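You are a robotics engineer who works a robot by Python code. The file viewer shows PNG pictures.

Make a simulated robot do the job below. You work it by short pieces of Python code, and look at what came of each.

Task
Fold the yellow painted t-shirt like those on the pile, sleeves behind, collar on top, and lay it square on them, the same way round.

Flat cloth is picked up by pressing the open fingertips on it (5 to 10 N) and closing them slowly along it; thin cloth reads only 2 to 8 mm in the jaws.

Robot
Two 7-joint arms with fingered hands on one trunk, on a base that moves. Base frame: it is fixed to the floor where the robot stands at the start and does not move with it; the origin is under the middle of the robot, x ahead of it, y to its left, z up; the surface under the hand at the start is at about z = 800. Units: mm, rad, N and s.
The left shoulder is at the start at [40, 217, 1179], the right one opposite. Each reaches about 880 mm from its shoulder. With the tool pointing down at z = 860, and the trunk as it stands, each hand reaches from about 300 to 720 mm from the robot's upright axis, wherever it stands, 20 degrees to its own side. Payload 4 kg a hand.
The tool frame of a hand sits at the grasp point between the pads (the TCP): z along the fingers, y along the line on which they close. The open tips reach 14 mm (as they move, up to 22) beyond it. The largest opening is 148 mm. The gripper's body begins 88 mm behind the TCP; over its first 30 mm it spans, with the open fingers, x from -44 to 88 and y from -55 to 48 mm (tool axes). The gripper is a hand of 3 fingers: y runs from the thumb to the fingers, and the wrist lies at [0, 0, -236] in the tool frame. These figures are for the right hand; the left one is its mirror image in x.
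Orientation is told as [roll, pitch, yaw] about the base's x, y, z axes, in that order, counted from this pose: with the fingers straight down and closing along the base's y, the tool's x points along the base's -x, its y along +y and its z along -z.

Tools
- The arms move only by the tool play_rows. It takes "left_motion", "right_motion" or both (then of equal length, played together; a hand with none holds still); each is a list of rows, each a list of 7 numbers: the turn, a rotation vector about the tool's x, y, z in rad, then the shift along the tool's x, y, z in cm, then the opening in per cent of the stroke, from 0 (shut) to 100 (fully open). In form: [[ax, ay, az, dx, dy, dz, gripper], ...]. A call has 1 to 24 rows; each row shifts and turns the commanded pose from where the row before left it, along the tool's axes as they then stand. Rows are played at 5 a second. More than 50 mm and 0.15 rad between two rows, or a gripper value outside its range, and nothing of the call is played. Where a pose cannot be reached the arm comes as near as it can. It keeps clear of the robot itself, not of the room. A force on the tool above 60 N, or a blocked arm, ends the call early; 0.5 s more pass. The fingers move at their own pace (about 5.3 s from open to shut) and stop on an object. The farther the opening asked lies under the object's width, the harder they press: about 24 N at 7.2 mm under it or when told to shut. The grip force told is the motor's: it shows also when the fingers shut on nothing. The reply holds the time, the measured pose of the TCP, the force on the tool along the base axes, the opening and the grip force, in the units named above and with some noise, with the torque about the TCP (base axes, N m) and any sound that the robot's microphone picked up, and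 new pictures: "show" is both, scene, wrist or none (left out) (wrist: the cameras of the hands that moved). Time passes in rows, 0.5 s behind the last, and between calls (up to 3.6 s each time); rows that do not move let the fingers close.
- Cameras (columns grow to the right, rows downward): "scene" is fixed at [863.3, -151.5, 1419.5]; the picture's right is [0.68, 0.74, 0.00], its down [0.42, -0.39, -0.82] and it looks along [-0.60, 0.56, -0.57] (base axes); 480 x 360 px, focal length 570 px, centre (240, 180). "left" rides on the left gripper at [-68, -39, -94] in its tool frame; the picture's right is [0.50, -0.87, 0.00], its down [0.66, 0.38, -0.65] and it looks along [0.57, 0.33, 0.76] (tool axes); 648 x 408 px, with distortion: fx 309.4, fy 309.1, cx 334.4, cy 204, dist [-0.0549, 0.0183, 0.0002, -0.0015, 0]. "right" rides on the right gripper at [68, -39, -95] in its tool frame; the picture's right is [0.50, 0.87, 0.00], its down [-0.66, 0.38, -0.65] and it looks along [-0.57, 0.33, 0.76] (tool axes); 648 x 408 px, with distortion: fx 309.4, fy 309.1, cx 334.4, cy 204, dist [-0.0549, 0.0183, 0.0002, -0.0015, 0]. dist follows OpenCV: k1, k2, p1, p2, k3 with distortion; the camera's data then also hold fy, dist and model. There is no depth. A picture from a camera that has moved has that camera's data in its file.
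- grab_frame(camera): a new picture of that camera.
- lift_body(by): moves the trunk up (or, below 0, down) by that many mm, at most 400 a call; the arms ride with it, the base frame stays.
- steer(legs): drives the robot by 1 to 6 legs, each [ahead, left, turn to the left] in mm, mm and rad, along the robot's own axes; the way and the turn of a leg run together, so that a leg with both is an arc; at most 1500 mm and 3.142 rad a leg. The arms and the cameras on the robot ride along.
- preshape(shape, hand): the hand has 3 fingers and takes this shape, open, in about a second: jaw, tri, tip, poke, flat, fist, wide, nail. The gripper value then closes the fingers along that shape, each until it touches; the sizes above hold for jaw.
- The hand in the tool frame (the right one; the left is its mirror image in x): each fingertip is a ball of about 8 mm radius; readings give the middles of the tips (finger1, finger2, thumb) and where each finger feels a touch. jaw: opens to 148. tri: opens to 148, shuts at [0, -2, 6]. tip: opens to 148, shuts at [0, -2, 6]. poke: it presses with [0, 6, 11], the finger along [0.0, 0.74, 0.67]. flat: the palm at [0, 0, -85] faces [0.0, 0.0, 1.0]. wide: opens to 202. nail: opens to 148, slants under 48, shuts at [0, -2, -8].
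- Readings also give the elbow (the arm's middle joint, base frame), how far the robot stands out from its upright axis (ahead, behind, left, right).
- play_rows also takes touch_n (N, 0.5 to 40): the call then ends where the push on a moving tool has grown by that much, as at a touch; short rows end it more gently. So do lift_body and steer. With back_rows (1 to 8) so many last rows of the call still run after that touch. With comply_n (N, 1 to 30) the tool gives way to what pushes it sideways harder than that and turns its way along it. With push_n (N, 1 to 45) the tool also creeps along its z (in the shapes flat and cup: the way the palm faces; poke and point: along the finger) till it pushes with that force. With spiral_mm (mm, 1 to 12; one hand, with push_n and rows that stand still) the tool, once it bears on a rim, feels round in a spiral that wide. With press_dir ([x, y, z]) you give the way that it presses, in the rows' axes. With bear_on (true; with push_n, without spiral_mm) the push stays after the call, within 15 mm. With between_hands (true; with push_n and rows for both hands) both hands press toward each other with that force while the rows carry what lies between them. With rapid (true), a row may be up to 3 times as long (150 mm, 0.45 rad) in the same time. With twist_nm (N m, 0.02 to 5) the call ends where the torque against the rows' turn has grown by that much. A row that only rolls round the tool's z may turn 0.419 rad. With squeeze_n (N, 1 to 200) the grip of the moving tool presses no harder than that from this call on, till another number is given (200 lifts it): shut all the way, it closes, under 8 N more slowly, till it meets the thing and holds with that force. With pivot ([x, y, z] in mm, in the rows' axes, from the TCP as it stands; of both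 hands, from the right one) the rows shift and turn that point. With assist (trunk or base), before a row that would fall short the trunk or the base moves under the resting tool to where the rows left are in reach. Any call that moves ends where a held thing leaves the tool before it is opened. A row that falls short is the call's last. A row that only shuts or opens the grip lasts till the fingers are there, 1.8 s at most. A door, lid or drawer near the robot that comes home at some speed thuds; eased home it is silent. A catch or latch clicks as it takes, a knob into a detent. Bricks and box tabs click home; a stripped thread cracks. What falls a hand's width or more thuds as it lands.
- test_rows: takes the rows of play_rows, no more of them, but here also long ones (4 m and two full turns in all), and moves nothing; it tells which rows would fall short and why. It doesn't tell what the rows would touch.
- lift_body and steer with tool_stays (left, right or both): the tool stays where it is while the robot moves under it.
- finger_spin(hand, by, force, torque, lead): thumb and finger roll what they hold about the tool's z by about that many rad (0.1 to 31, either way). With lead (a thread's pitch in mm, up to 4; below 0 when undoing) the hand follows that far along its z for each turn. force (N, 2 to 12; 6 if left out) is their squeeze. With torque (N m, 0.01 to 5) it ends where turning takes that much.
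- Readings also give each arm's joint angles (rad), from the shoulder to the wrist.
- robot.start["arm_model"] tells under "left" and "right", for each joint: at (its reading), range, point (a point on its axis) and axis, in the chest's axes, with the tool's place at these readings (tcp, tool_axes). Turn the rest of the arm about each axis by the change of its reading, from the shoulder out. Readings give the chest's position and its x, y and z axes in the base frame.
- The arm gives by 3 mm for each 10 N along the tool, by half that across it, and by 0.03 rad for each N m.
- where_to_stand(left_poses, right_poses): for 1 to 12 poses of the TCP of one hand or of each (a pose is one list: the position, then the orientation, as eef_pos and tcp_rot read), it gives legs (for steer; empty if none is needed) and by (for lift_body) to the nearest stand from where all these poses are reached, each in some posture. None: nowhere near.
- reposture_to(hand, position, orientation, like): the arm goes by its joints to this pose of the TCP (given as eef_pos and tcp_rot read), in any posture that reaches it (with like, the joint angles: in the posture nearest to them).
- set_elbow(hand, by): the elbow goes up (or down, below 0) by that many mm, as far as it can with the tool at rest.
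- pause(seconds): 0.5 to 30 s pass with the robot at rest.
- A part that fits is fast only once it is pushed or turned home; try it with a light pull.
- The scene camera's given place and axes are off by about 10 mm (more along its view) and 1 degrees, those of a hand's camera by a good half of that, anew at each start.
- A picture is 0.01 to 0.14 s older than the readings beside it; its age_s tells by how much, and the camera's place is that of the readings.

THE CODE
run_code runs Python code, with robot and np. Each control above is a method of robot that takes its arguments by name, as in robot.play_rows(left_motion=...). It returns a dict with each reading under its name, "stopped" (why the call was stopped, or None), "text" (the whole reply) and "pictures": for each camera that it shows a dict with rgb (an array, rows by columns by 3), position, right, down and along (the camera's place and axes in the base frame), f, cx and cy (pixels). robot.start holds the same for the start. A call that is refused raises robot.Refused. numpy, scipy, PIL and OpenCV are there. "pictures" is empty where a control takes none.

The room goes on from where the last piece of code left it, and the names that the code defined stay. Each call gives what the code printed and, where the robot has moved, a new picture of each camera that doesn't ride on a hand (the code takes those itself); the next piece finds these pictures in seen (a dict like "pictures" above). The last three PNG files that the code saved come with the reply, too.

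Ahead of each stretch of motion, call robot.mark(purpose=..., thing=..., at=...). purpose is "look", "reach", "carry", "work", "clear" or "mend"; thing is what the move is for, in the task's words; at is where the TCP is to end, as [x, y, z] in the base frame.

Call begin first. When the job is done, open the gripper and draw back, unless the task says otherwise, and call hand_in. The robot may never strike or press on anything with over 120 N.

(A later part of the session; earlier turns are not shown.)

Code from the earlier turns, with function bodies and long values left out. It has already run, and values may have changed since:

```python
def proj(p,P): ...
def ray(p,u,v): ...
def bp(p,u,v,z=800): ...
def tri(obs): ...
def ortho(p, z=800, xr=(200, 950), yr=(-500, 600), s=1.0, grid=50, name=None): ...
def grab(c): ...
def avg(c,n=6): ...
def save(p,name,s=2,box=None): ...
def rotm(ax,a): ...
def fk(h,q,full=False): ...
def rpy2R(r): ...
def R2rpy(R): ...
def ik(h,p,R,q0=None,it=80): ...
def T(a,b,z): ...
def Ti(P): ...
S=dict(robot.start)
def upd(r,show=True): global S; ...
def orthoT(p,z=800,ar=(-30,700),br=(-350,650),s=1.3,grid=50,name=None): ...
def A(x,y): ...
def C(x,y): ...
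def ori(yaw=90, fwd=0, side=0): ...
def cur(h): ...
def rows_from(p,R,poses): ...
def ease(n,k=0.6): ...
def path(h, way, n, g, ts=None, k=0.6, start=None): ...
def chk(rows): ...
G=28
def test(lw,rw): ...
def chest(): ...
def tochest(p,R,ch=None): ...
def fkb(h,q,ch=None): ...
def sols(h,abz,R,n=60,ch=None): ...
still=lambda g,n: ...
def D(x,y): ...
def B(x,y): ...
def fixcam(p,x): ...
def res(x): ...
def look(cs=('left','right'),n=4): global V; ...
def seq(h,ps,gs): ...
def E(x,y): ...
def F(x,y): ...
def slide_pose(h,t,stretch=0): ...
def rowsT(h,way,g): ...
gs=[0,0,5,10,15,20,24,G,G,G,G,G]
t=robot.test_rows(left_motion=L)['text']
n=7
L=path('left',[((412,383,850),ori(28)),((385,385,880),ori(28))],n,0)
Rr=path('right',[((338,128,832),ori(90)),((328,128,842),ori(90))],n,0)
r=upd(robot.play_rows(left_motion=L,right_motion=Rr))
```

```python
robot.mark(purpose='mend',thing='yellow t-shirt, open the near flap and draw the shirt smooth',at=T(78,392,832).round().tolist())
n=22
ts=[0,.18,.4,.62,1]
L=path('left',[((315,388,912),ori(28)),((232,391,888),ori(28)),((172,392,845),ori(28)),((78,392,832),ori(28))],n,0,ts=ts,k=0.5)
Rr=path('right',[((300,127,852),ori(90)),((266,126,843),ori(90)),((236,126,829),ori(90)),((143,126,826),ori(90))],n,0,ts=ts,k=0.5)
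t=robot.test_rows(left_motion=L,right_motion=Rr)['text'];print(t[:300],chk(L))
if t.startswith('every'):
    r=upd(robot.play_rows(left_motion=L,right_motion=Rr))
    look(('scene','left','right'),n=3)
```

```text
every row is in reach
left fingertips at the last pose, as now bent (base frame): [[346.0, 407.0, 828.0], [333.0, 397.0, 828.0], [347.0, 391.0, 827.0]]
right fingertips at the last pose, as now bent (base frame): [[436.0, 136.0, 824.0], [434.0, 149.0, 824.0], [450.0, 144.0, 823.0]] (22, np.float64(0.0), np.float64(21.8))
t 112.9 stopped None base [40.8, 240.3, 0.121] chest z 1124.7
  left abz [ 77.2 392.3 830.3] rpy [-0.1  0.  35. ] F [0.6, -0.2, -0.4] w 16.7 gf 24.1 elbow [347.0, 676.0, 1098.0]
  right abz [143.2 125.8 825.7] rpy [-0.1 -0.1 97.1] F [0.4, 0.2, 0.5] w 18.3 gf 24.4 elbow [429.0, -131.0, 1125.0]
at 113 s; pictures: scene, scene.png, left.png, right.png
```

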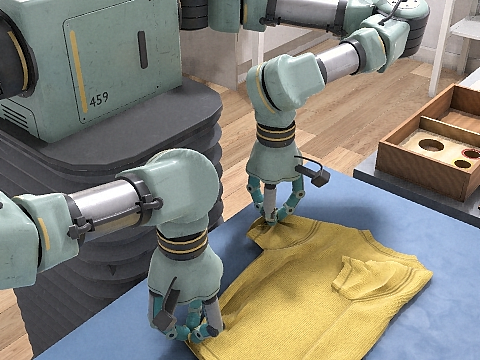

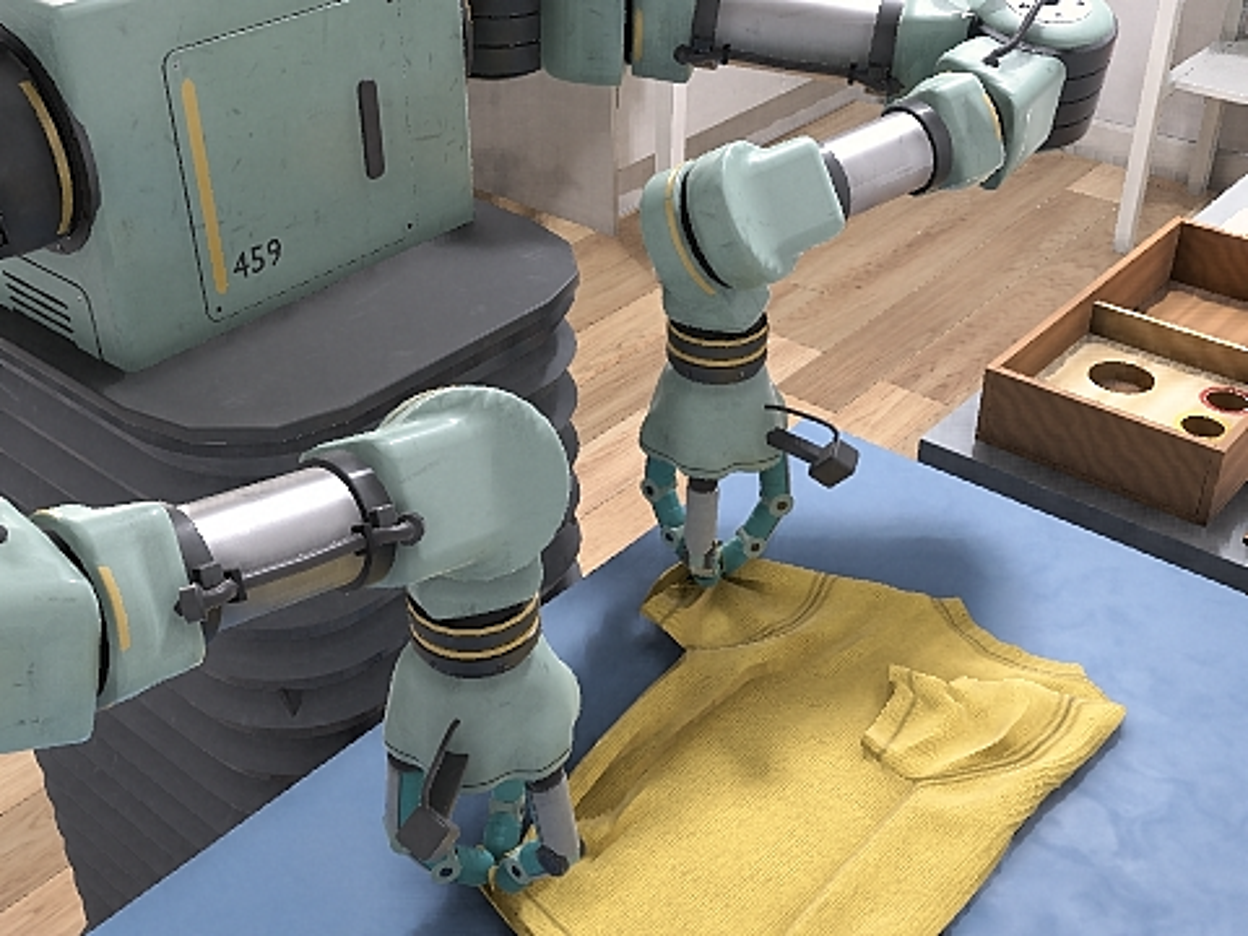

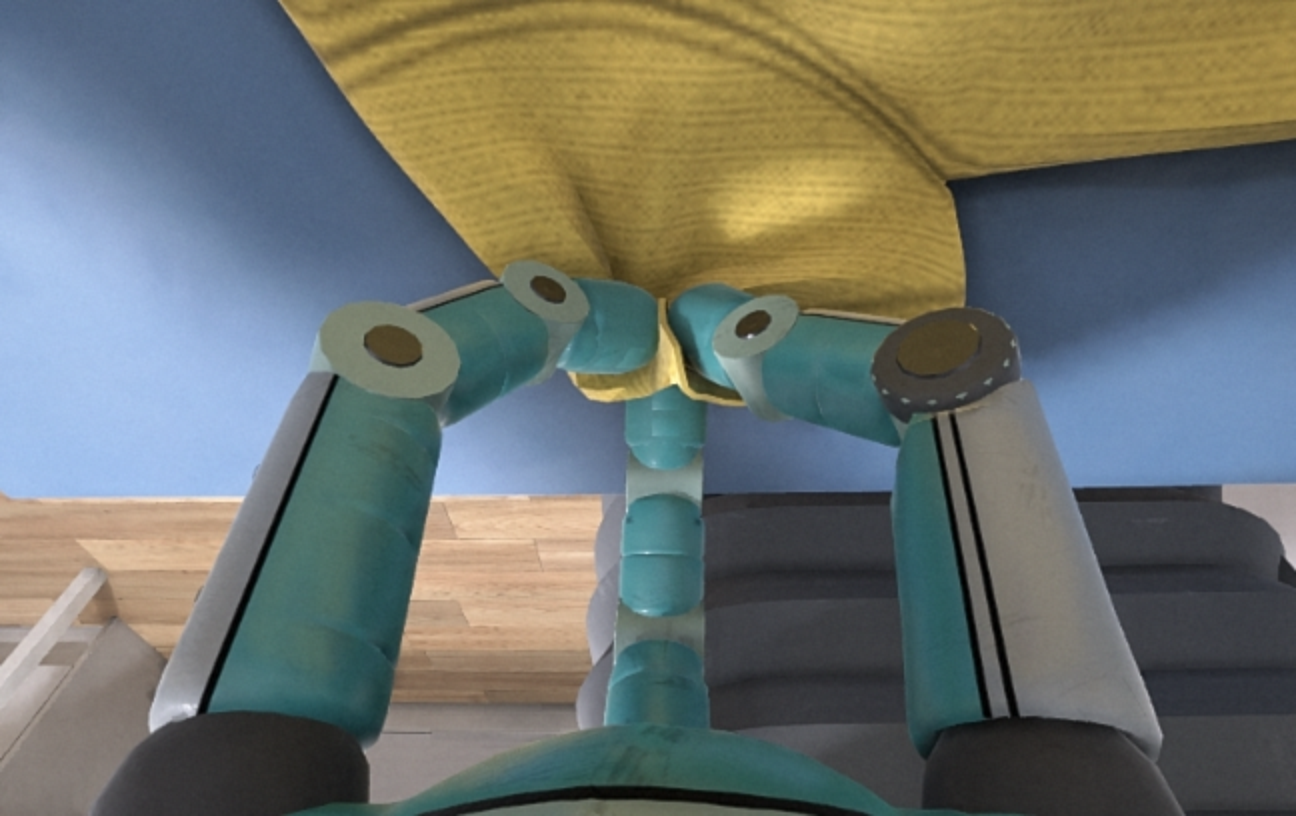

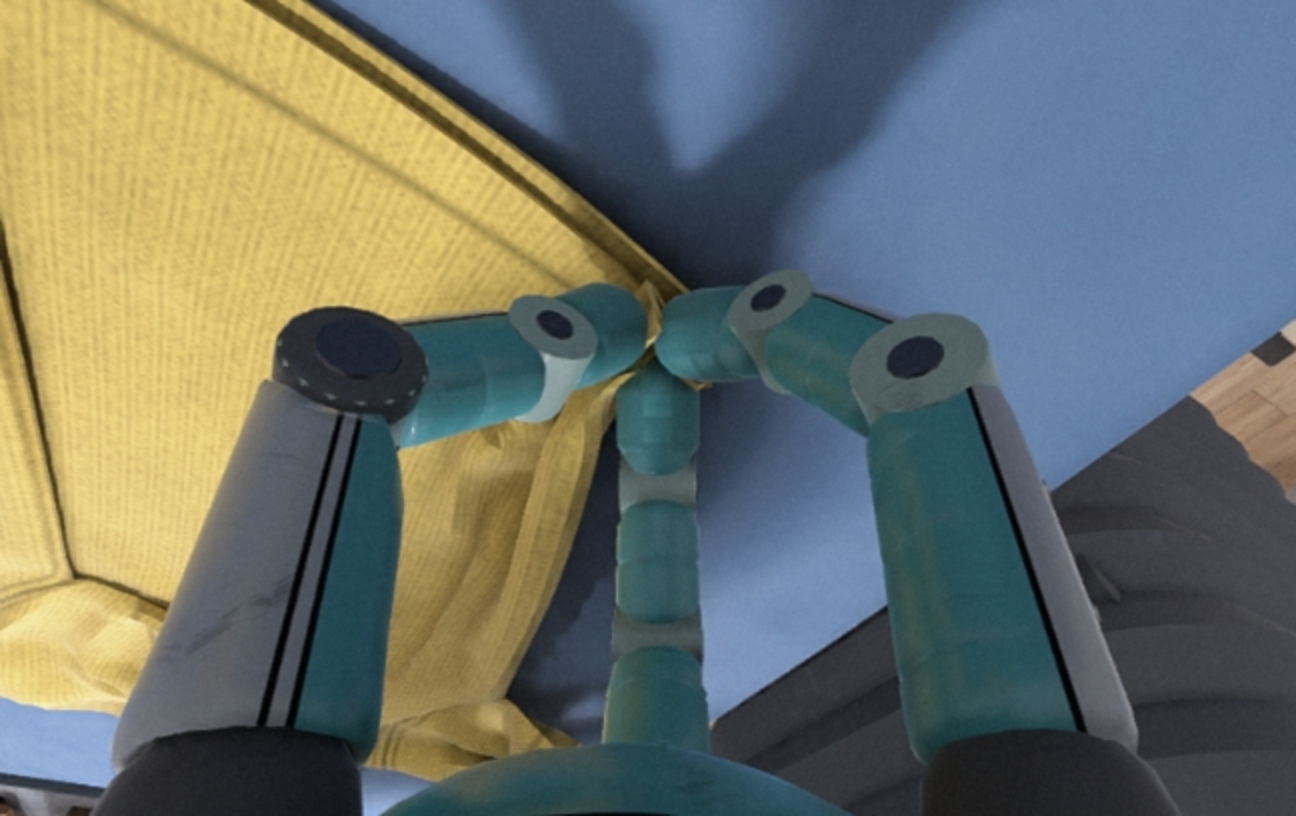

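```python
orthoT(V['scene'],z=807,ar=(30,420),br=(60,540),s=2.4,grid=25,name='a.png')
orthoT(V['right'],z=807,ar=(30,420),br=(60,540),s=2.4,grid=25,name='b.png')
```

```text
at 113 s; pictures: a.png, b.png
```

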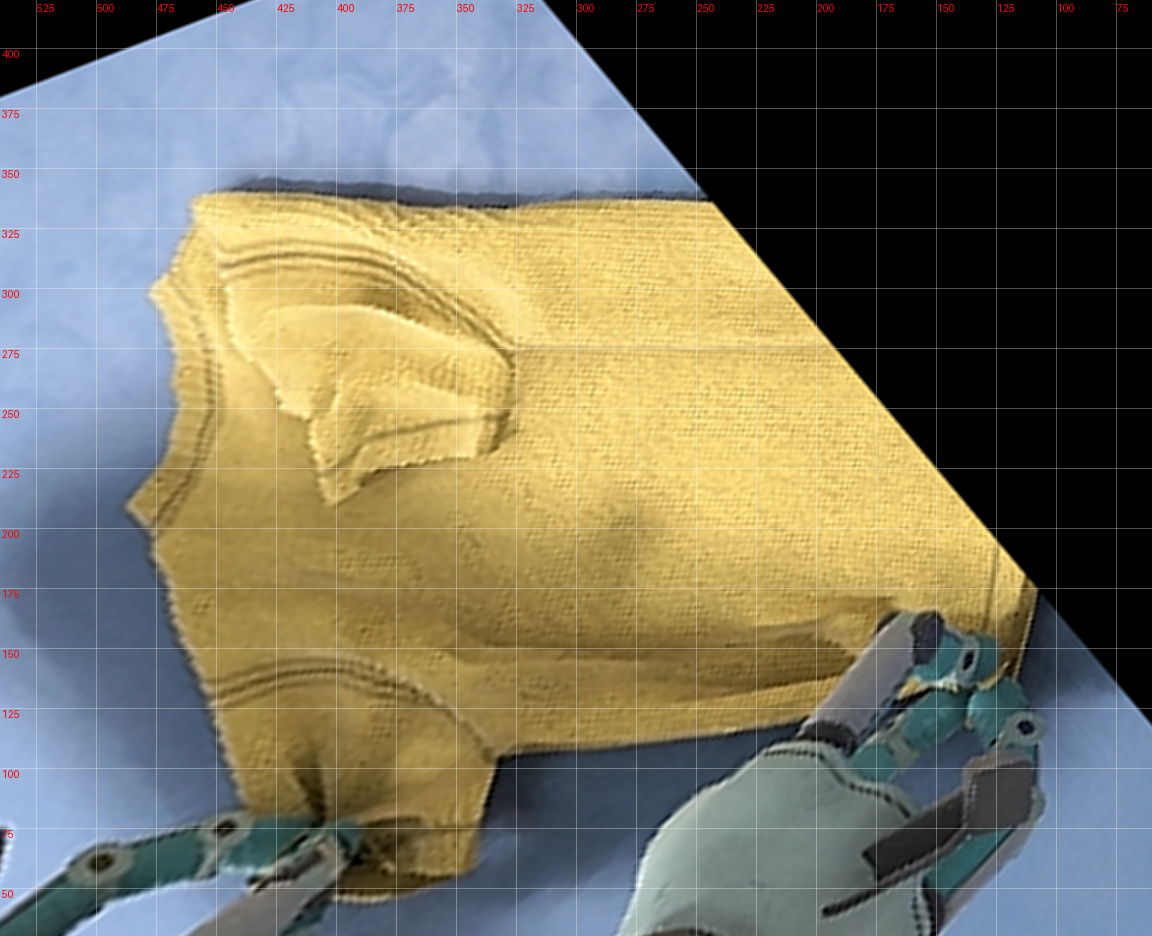

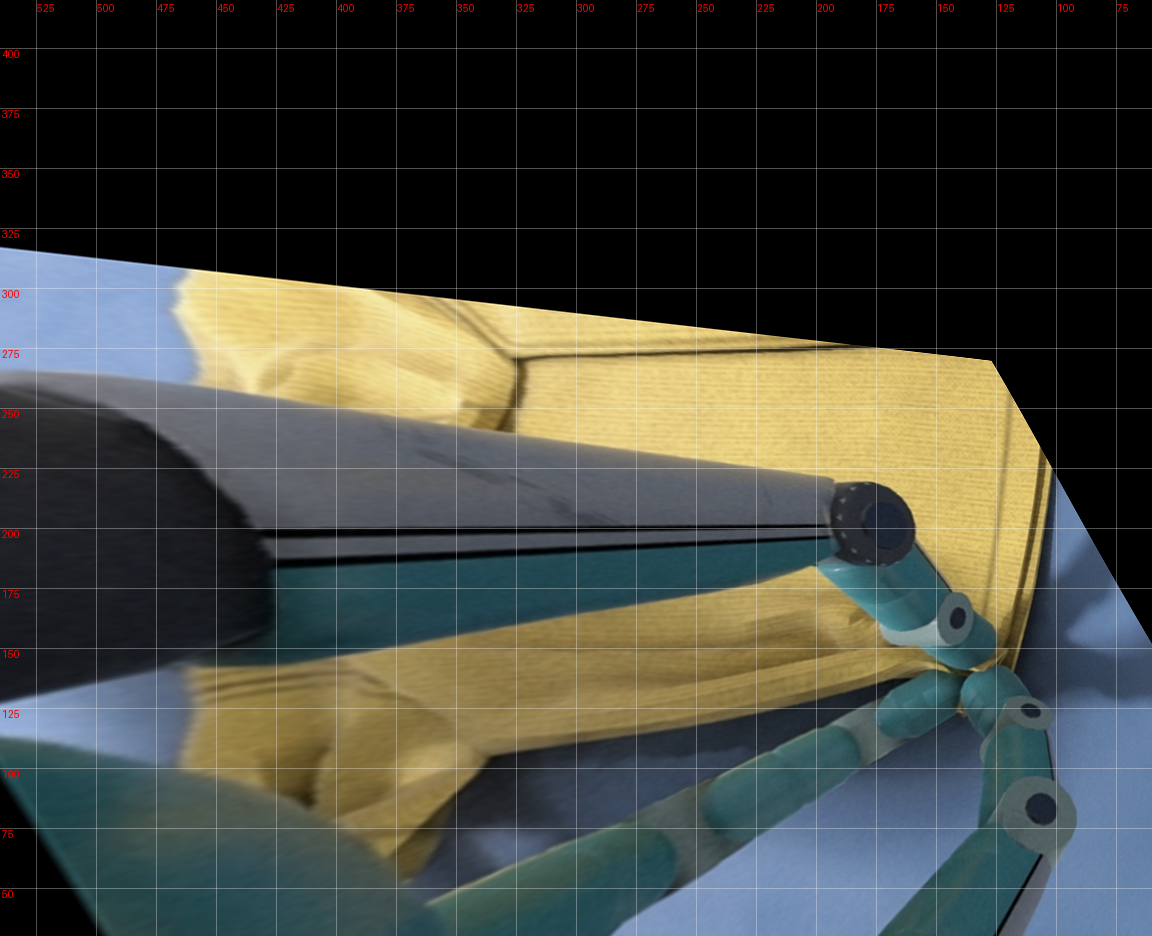

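```python
robot.mark(purpose='work',thing='yellow t-shirt, fold the near side and sleeve onto the back',at=T(238,388,833).round().tolist())
n=16
ts=[0,.25,.5,.75,1]
L=path('left',[((110,391,868),ori(28)),((161,390,887),ori(28)),((210,389,868),ori(28)),((238,388,833),ori(28))],n,0,ts=ts)
Rr=path('right',[((150,124,833),ori(90)),((164,122,838),ori(90)),((180,121,833),ori(90)),((191,120,823),ori(90))],n,0,ts=ts)
r=upd(robot.play_rows(left_motion=L,right_motion=Rr))
look(('scene',),n=3)
orthoT(V['scene'],z=807,ar=(80,400),br=(60,540),s=2.4,grid=25,name='a.png')
orthoT(V['right'],z=807,ar=(80,400),br=(60,540),s=2.4,grid=25,name='b.png')
```

```text
t 117.2 stopped None base [40.8, 240.3, 0.121] chest z 1124.7
  left abz [237.9 388.2 833.7] rpy [ 0.1 -0.4 35. ] F [0.0, -0.1, -0.1] w 16.7 gf 24.0 elbow [362.0, 654.0, 1118.0]
  right abz [191.  120.6 823.1] rpy [-0.3  0.2 96.6] F [-0.1, -0.4, 0.3] w 18.3 gf 24.1 elbow [432.0, -124.0, 1127.0]
at 117 s; pictures: scene, scene.png, a.png, b.png
```

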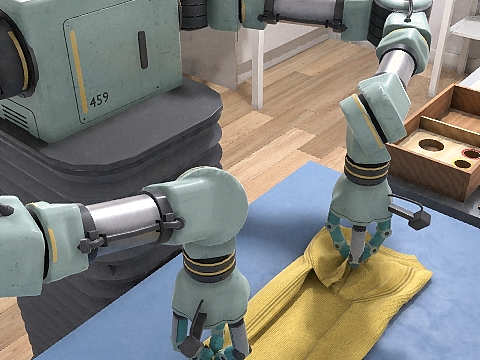

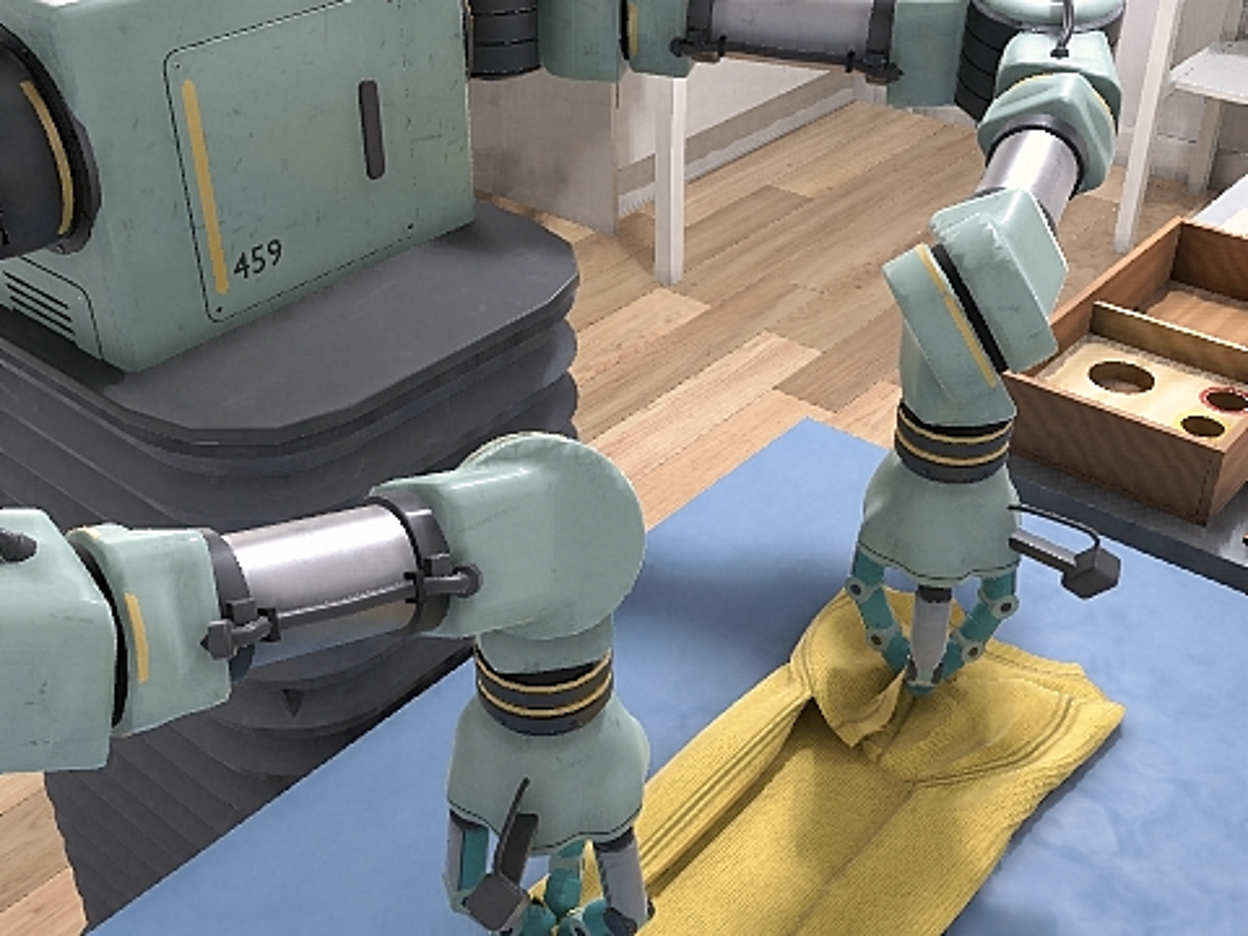

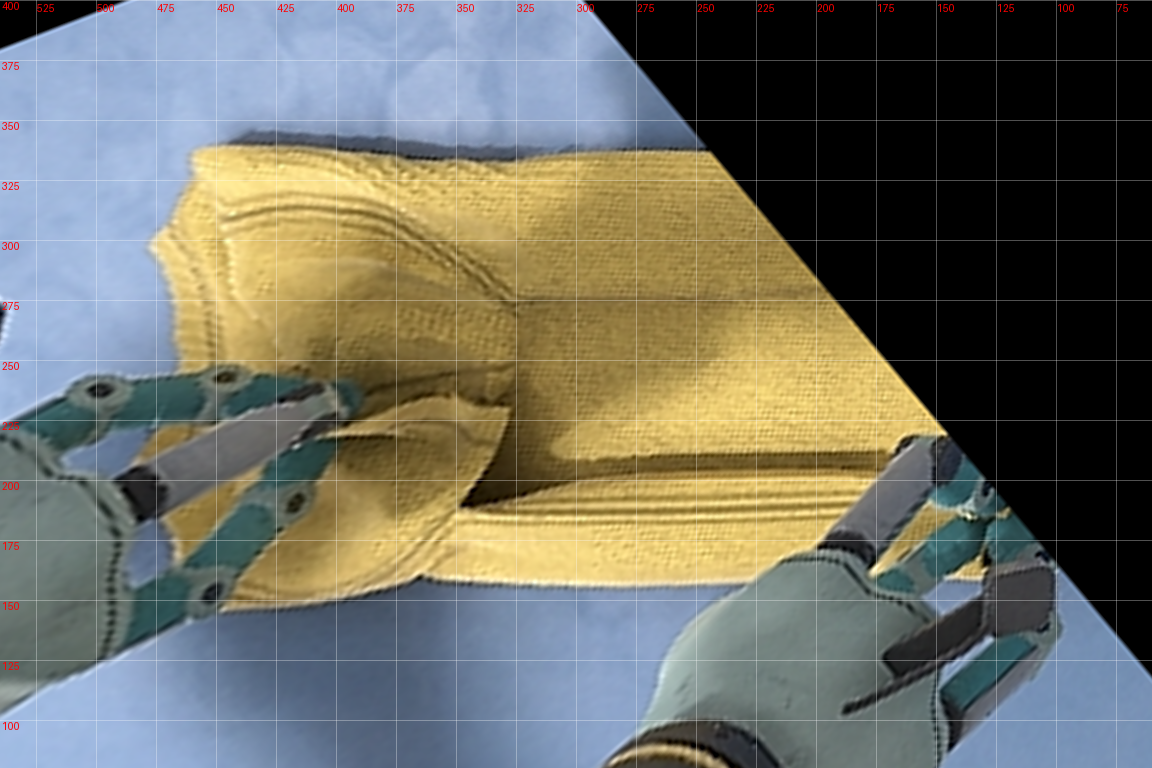

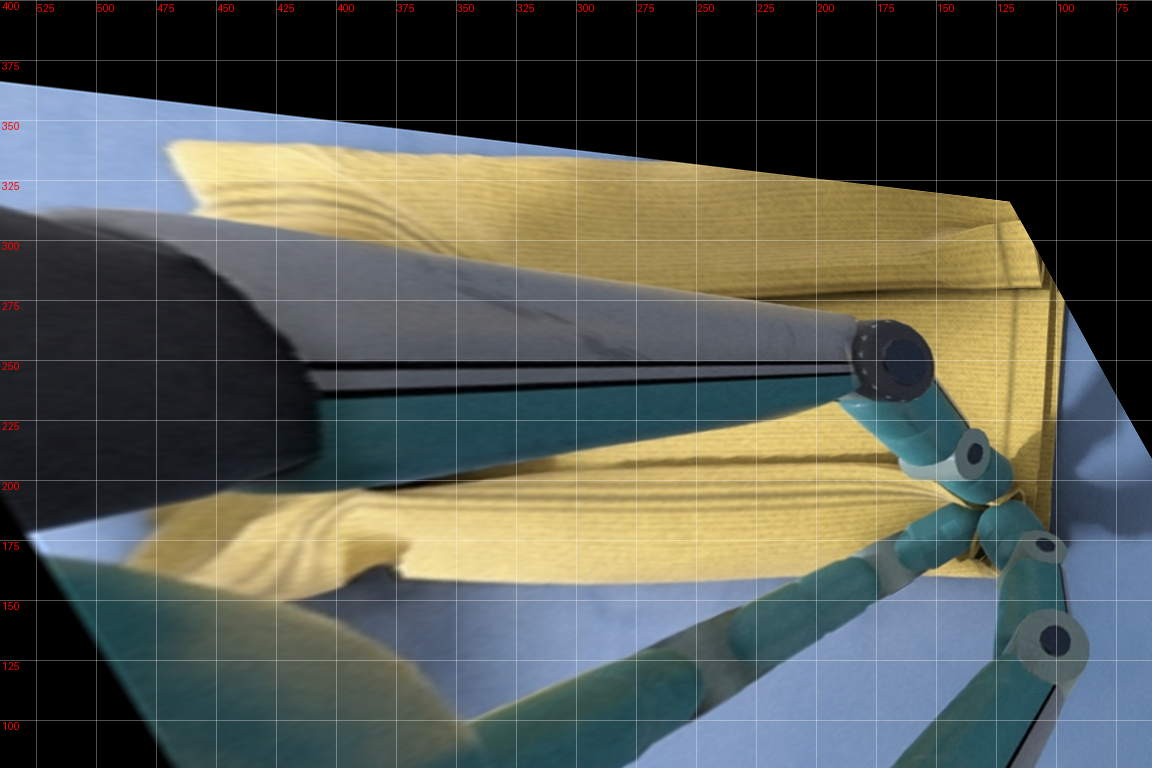

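```python
n=5
L=path('left',[((257,386,829),ori(28))],n,0)
Rr=path('right',[((195,120,821),ori(90))],n,0)
r=upd(robot.play_rows(left_motion=L,right_motion=Rr))
look(('left',),n=3)
orthoT(V['scene'],z=807,ar=(80,400),br=(60,540),s=2.4,grid=25,name='a.png')
orthoT(V['left'],z=807,ar=(80,400),br=(60,540),s=2.4,grid=25,name='b.png')
```

```text
t 118.8 stopped None base [40.8, 240.3, 0.121] chest z 1124.7
  left abz [257.  385.7 829. ] rpy [ 0.1  0.2 35. ] F [0.1, -0.3, -0.1] w 16.7 gf 24.4 elbow [367.0, 645.9, 1115.0]
  right abz [194.9 120.2 820.9] rpy [ 0.2 -0.2 97.1] F [-0.1, 0.1, 1.0] w 18.3 gf 24.0 elbow [432.0, -124.0, 1125.0]
at 119 s; pictures: scene, left.png, a.png, b.png
```

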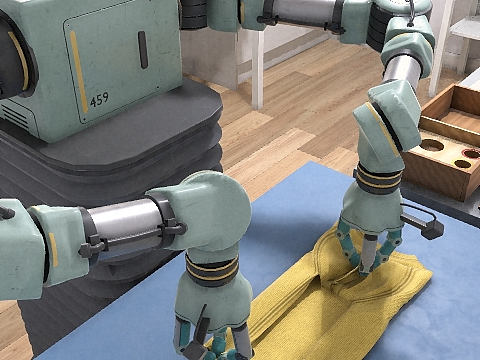

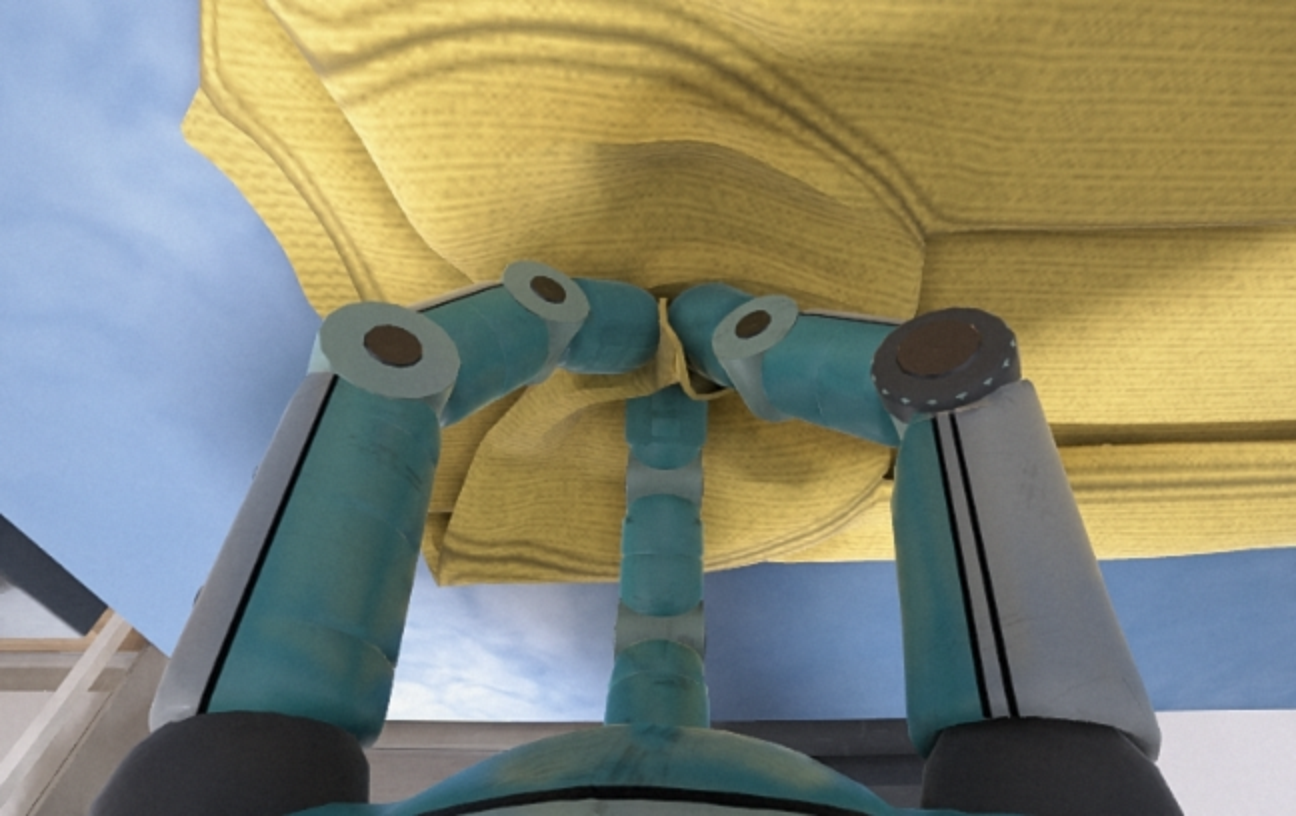

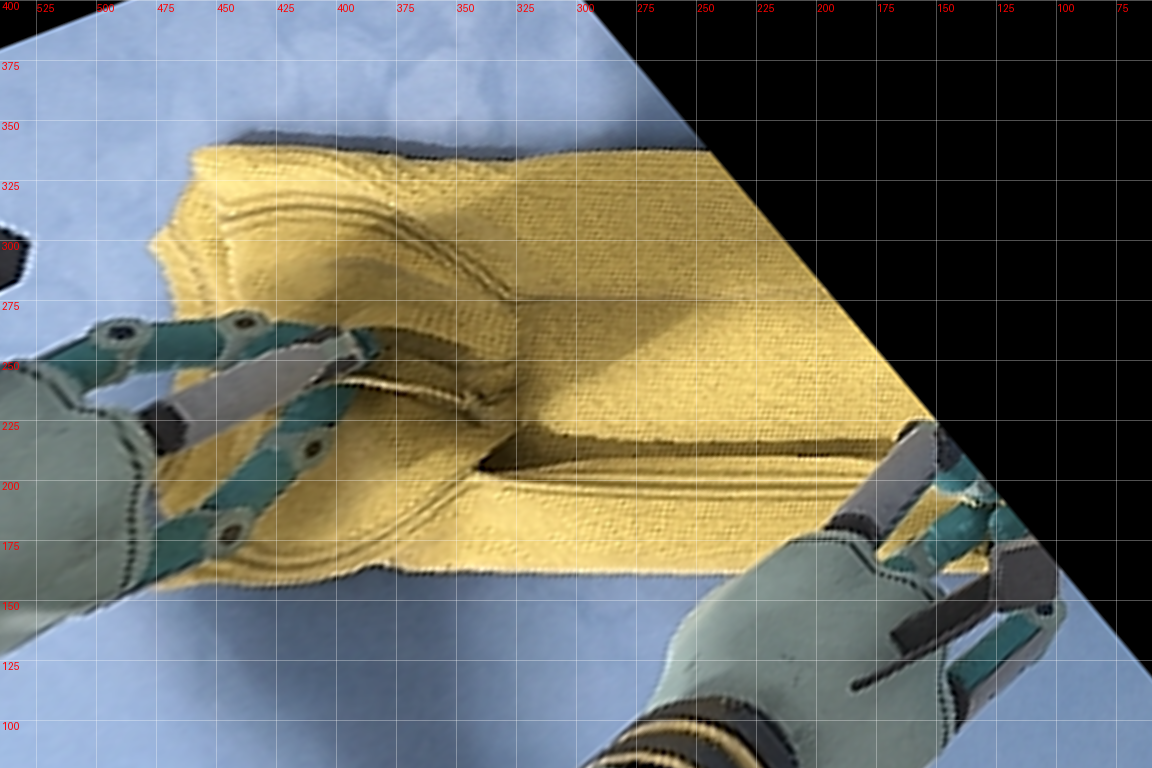

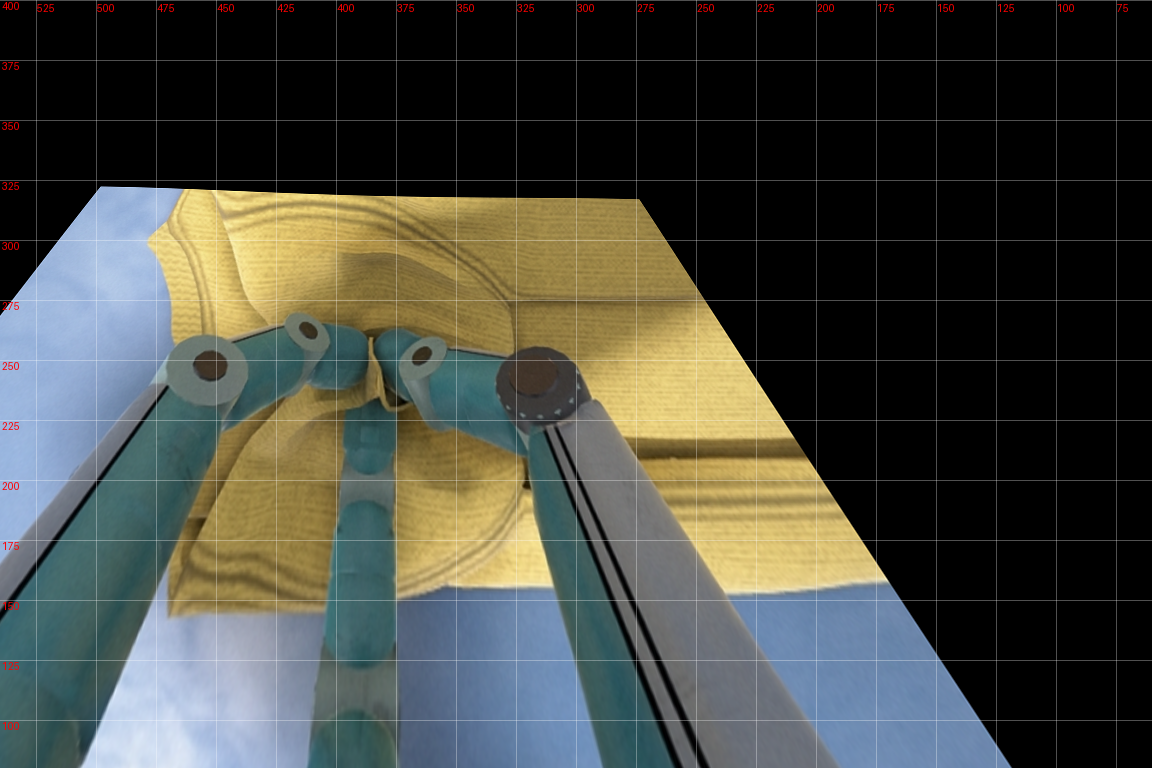

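```python
robot.mark(purpose='clear',thing='yellow t-shirt, near side',at=T(290,400,890).round().tolist())
gs=[4,10,15,19,22,24,26,G,G,G]
Lp=[(259,386,828),(262,386,828),(265,386,828),(268,386,829),(271,386,831),(274,386,836),(277,388,846),(281,391,861),(286,396,878),(290,400,890)]
Rp=[(196,120,821),(198,120,821),(201,120,821),(204,120,822),(207,120,824),(209,120,829),(210,122,839),(209,126,854),(207,134,871),(205,142,883)]
L=seq('left',[(p,ori(28)) for p in Lp],gs);Rr=seq('right',[(p,ori(90,0)) for p in Rp],gs)
r=upd(robot.play_rows(left_motion=L,right_motion=Rr))
look((),n=3)
orthoT(V['scene'],z=808,ar=(80,400),br=(60,540),s=2.4,grid=25,name='a.png')
orthoT(V['left'],z=808,ar=(80,400),br=(60,540),s=2.4,grid=25,name='b.png')
orthoT(V['right'],z=808,ar=(80,400),br=(60,540),s=2.4,grid=25,name='c.png')
```

```text
t 121.3 stopped None base [40.8, 240.3, 0.121] chest z 1124.7
  left abz [289.6 400.2 890.5] rpy [ 0.   0.2 35. ] F [-0.2, -0.1, -0.7] w 40.3 gf 0.0 elbow [367.0, 645.0, 1157.0]
  right abz [205.6 142.3 882.9] rpy [-0.1  0.2 97.1] F [-0.1, -0.5, 0.7] w 42.1 gf 0.1 elbow [439.0, -104.0, 1164.0]
at 121 s; pictures: scene, a.png, b.png, c.png
```

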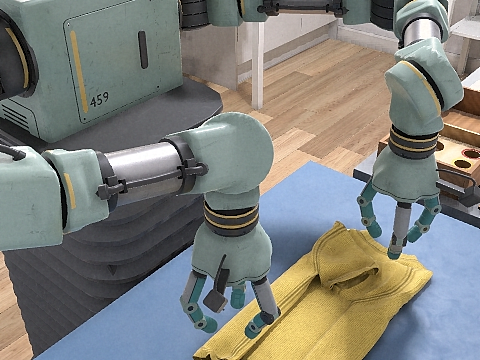

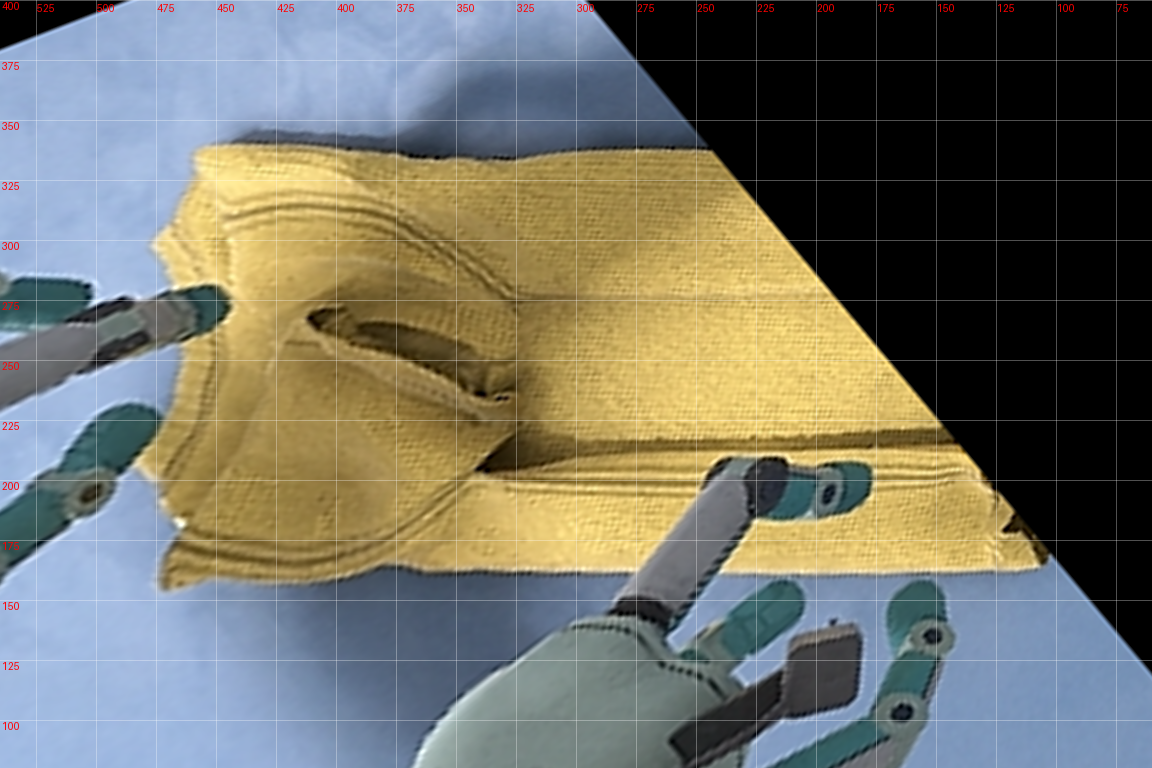

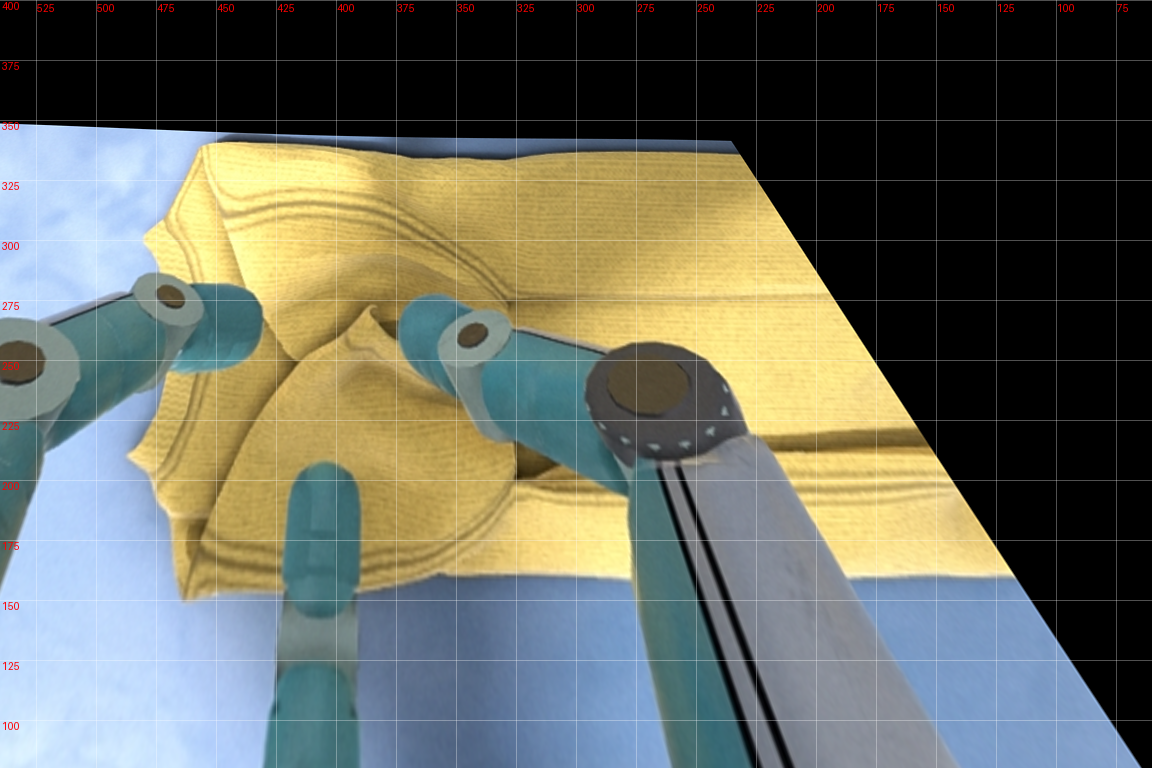

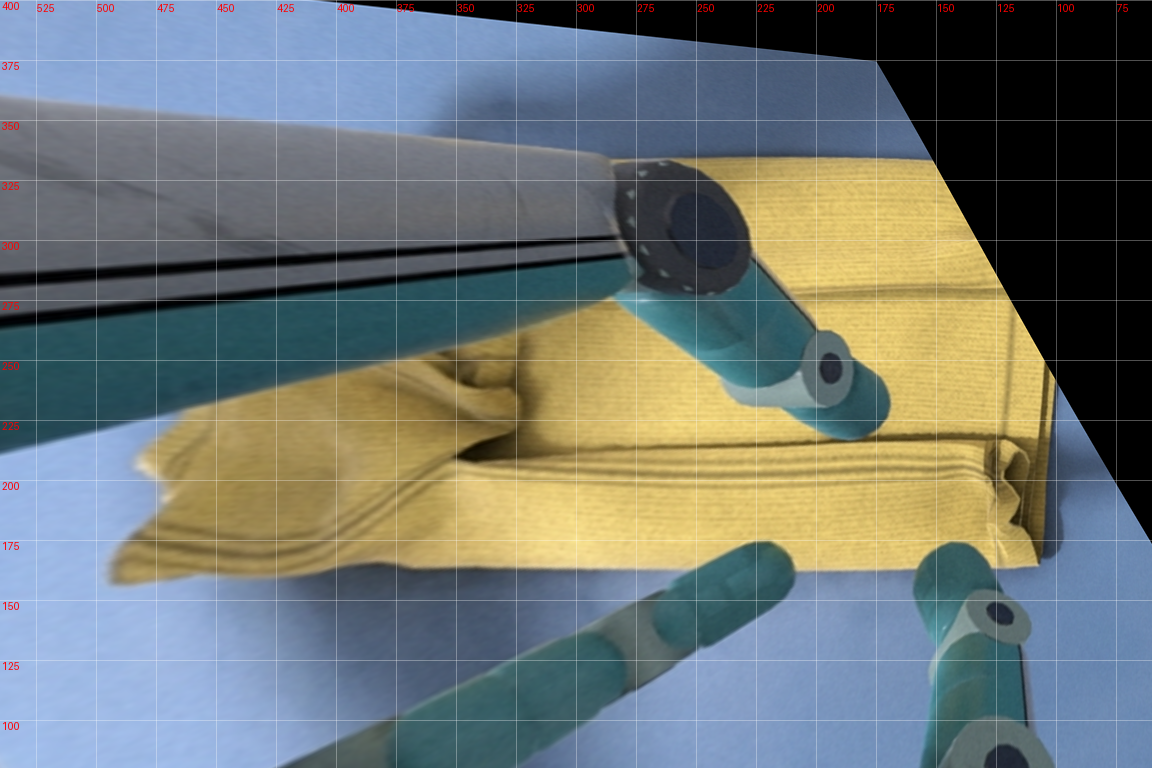

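```python
for yr,yl in [(25,-25),(45,-25),(25,0)]:
    rw=[((185,330,900),ori(55)),((178,451,880),ori(yr)),((178,451,815),ori(yr)),((186,451,815),ori(yr)),((186,380,890),ori(yr)),((186,300,965),ori(yr)),((186,230,900),ori(yr)),((186,160,830),ori(yr)),((186,120,830),ori(yr))]
    lw=[((315,430,890),ori(0)),((322,444,880),ori(yl)),((322,444,815),ori(yl)),((314,444,815),ori(yl)),((314,377,890),ori(yl)),((314,300,965),ori(yl)),((314,230,900),ori(yl)),((314,160,830),ori(yl)),((314,120,830),ori(yl))]
    print(yr,yl,robot.test_rows(left_motion=rowsT('left',lw,28),right_motion=rowsT('right',rw,28))['text'])
```

```text
25 -25 every row is in reach
left fingertips at the last pose, as now bent (base frame): [[638.0, 163.0, 823.0], [590.0, 178.0, 823.0], [601.0, 131.0, 823.0]]
right fingertips at the last pose, as now bent (base frame): [[454.0, 140.0, 824.0], [495.0, 166.0, 824.0], [497.0, 117.0, 824.0]]
45 -25 every row is in reach
left fingertips at the last pose, as now bent (base frame): [[638.0, 163.0, 823.0], [590.0, 178.0, 823.0], [601.0, 131.0, 823.0]]
right fingertips at the last pose, as now bent (base frame): [[456.0, 131.0, 824.0], [486.0, 169.0, 824.0], [505.0, 123.0, 824.0]]
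25 0 every row is in reach
left fingertips at the last pose, as now bent (base frame): [[633.0, 174.0, 823.0], [583.0, 168.0, 823.0], [613.0, 129.0, 823.0]]
right fingertips at the last pose, as now bent (base frame): [[454.0, 140.0, 824.0], [495.0, 166.0, 824.0], [497.0, 117.0, 824.0]]
at 121 s; pictures: scene
```

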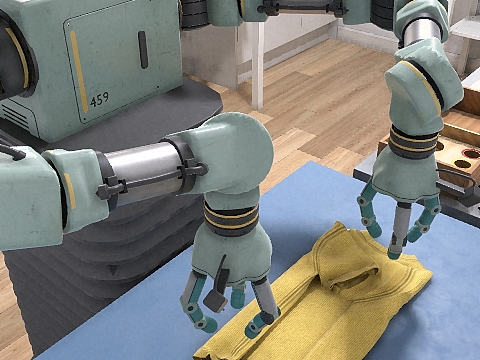

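```python
for sp in (128,100,70):
    rw=[((185,330,900),ori(55)),((186,451,880),ori(25)),((186,160,830),ori(25))]
    lw=[((315,430,890),ori(0)),((186+sp,444,880),ori(-25)),((186+sp,160,830),ori(-25))]
    print(sp,robot.test_rows(left_motion=rowsT('left',lw,28),right_motion=rowsT('right',rw,28))['text'].split('left fingertips')[0])
def segd(P,Q):
    t=np.linspace(0,1,25)[:,None]
    A=np.vstack([P[i]+(P[i+1]-P[i])*t for i in range(len(P)-1)]);B_=np.vstack([Q[i]+(Q[i+1]-Q[i])*t for i in range(len(Q)-1)])
    return np.linalg.norm(A[:,None]-B_[None],axis=2).min()
ql=S['left_joint angles'];qr=S['right_joint angles']
for b,z in [(450,815),(380,890),(300,965),(230,900),(165,830),(130,830)]:
    ql,e1=ik('left',*tochest(T(314,b,z),ori(-25)),ql);qr,e2=ik('right',*tochest(T(186,b,z),ori(25)),qr)
    pl=fkb('left',ql);pr_=fkb('right',qr)
    print(b,z,round(e1,1),round(e2,1),'gap',round(segd(pl[2][3:],pr_[2][3:])),'elbows',Ti(pl[2][3]).round(),Ti(pr_[2][3]).round(),'q7',round(ql[6],2),round(qr[6],2))
```

```text
128 every row is in reach

100 left hand would fall short: row 2, 3 (row 2: the arm would meet the other arm; short by 5.0 mm and 0.07 rad; the last pose is in reach with the trunk moved by -250.0 mm; with assist the robot looks for a place from which the rows are in reach)
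right hand would fall short: row 3 (row 3: the arm would meet the other arm; short by 272.0 mm and 0.0 rad; another posture of the arm reaches the last pose; with assist the robot looks for a place from which the rows are in reach)

70 left hand would fall short: row 2 (row 2: the arm would meet the other arm; short by 24.0 mm and 0.175 rad; no clear posture reaches the last pose from here; it does with the base -71.0 mm ahead and -71.0 to the left; it does with the tool turned by [-0.244, 0.087, 0.0] rad about the base axes; with assist the robot looks for a place from which the rows are in reach)
right hand would fall short: row 2 (row 2: the arm would meet the other arm; short by 58.0 mm and 0.262 rad; another posture of the arm reaches the last pose; with assist the robot looks for a place from which the rows are in reach)

450 815 0.0 0.1 gap 104 elbows [ 129.  646. 1125.] [ 139.  175. 1073.] q7 -1.53 2.07
380 890 0.3 0.0 gap 109 elbows [ 145.  598. 1170.] [ 160.  102. 1123.] q7 -1.49 2.1
300 965 0.0 0.0 gap 111 elbows [ 151.  527. 1214.] [ 158.   23. 1174.] q7 -1.52 2.04
230 900 0.0 0.0 gap 114 elbows [ 160.  461. 1168.] [ 148.  -47. 1129.] q7 -1.44 2.05
165 830 0.1 0.0 gap 110 elbows [ 148.  385. 1114.] [ 123. -106. 1087.] q7 -1.47 2.01
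130 830 0.1 0.0 gap 104 elbows [ 129.  336. 1106.] [ 106. -137. 1090.] q7 -1.57 1.95
at 121 s; pictures: scene
```

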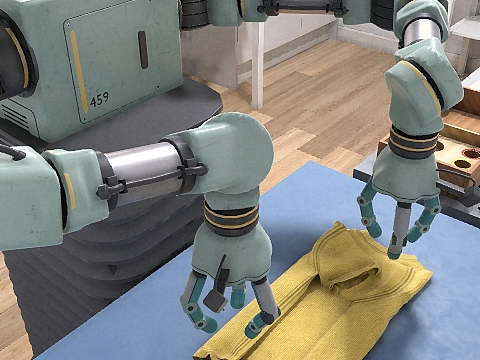

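```python
robot.mark(purpose='reach',thing='yellow t-shirt, both shoulder corners',at=T(322,444,860).round().tolist())
n=14
Rr=path('right',[((180,330,895),ori(52)),((177,451,860),ori(25))],n,24)
L=path('left',[((320,435,885),ori(-12)),((323,444,860),ori(-25))],n,24,ts=[0,.6,1])
t=robot.test_rows(left_motion=L,right_motion=Rr)['text'];print(t[:300],chk(L),chk(Rr))
if t.startswith('every'):
    r=upd(robot.play_rows(left_motion=L,right_motion=Rr))
    look(('scene','left','right'),n=3)
```

```text
every row is in reach
left fingertips at the last pose, as now bent (base frame): [[607.0, 485.0, 854.0], [560.0, 501.0, 854.0], [571.0, 453.0, 853.0]]
right fingertips at the last pose, as now bent (base frame): [[405.0, 468.0, 853.0], [446.0, 493.0, 853.0], [448.0, 444.0, 853.0]] (14, np.float64(0.108), np.float64(7.1)) (14, np.float64(0.105), np.float64(28.7))
t 125.3 stopped None base [40.8, 240.3, 0.121] chest z 1123.2
  left abz [323.6 443.1 859.8] rpy [  0.   -0.1 -18. ] F [0.1, -0.1, -0.4] w 34.7 gf 0.1 elbow [362.0, 652.0, 1151.0]
  right abz [177.5 451.  859.4] rpy [-0.2  0.2 32. ] F [-0.1, 0.5, 0.6] w 35.1 gf 0.1 elbow [433.0, 189.0, 1109.0]
at 125 s; pictures: scene, scene.png, left.png, right.png
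```

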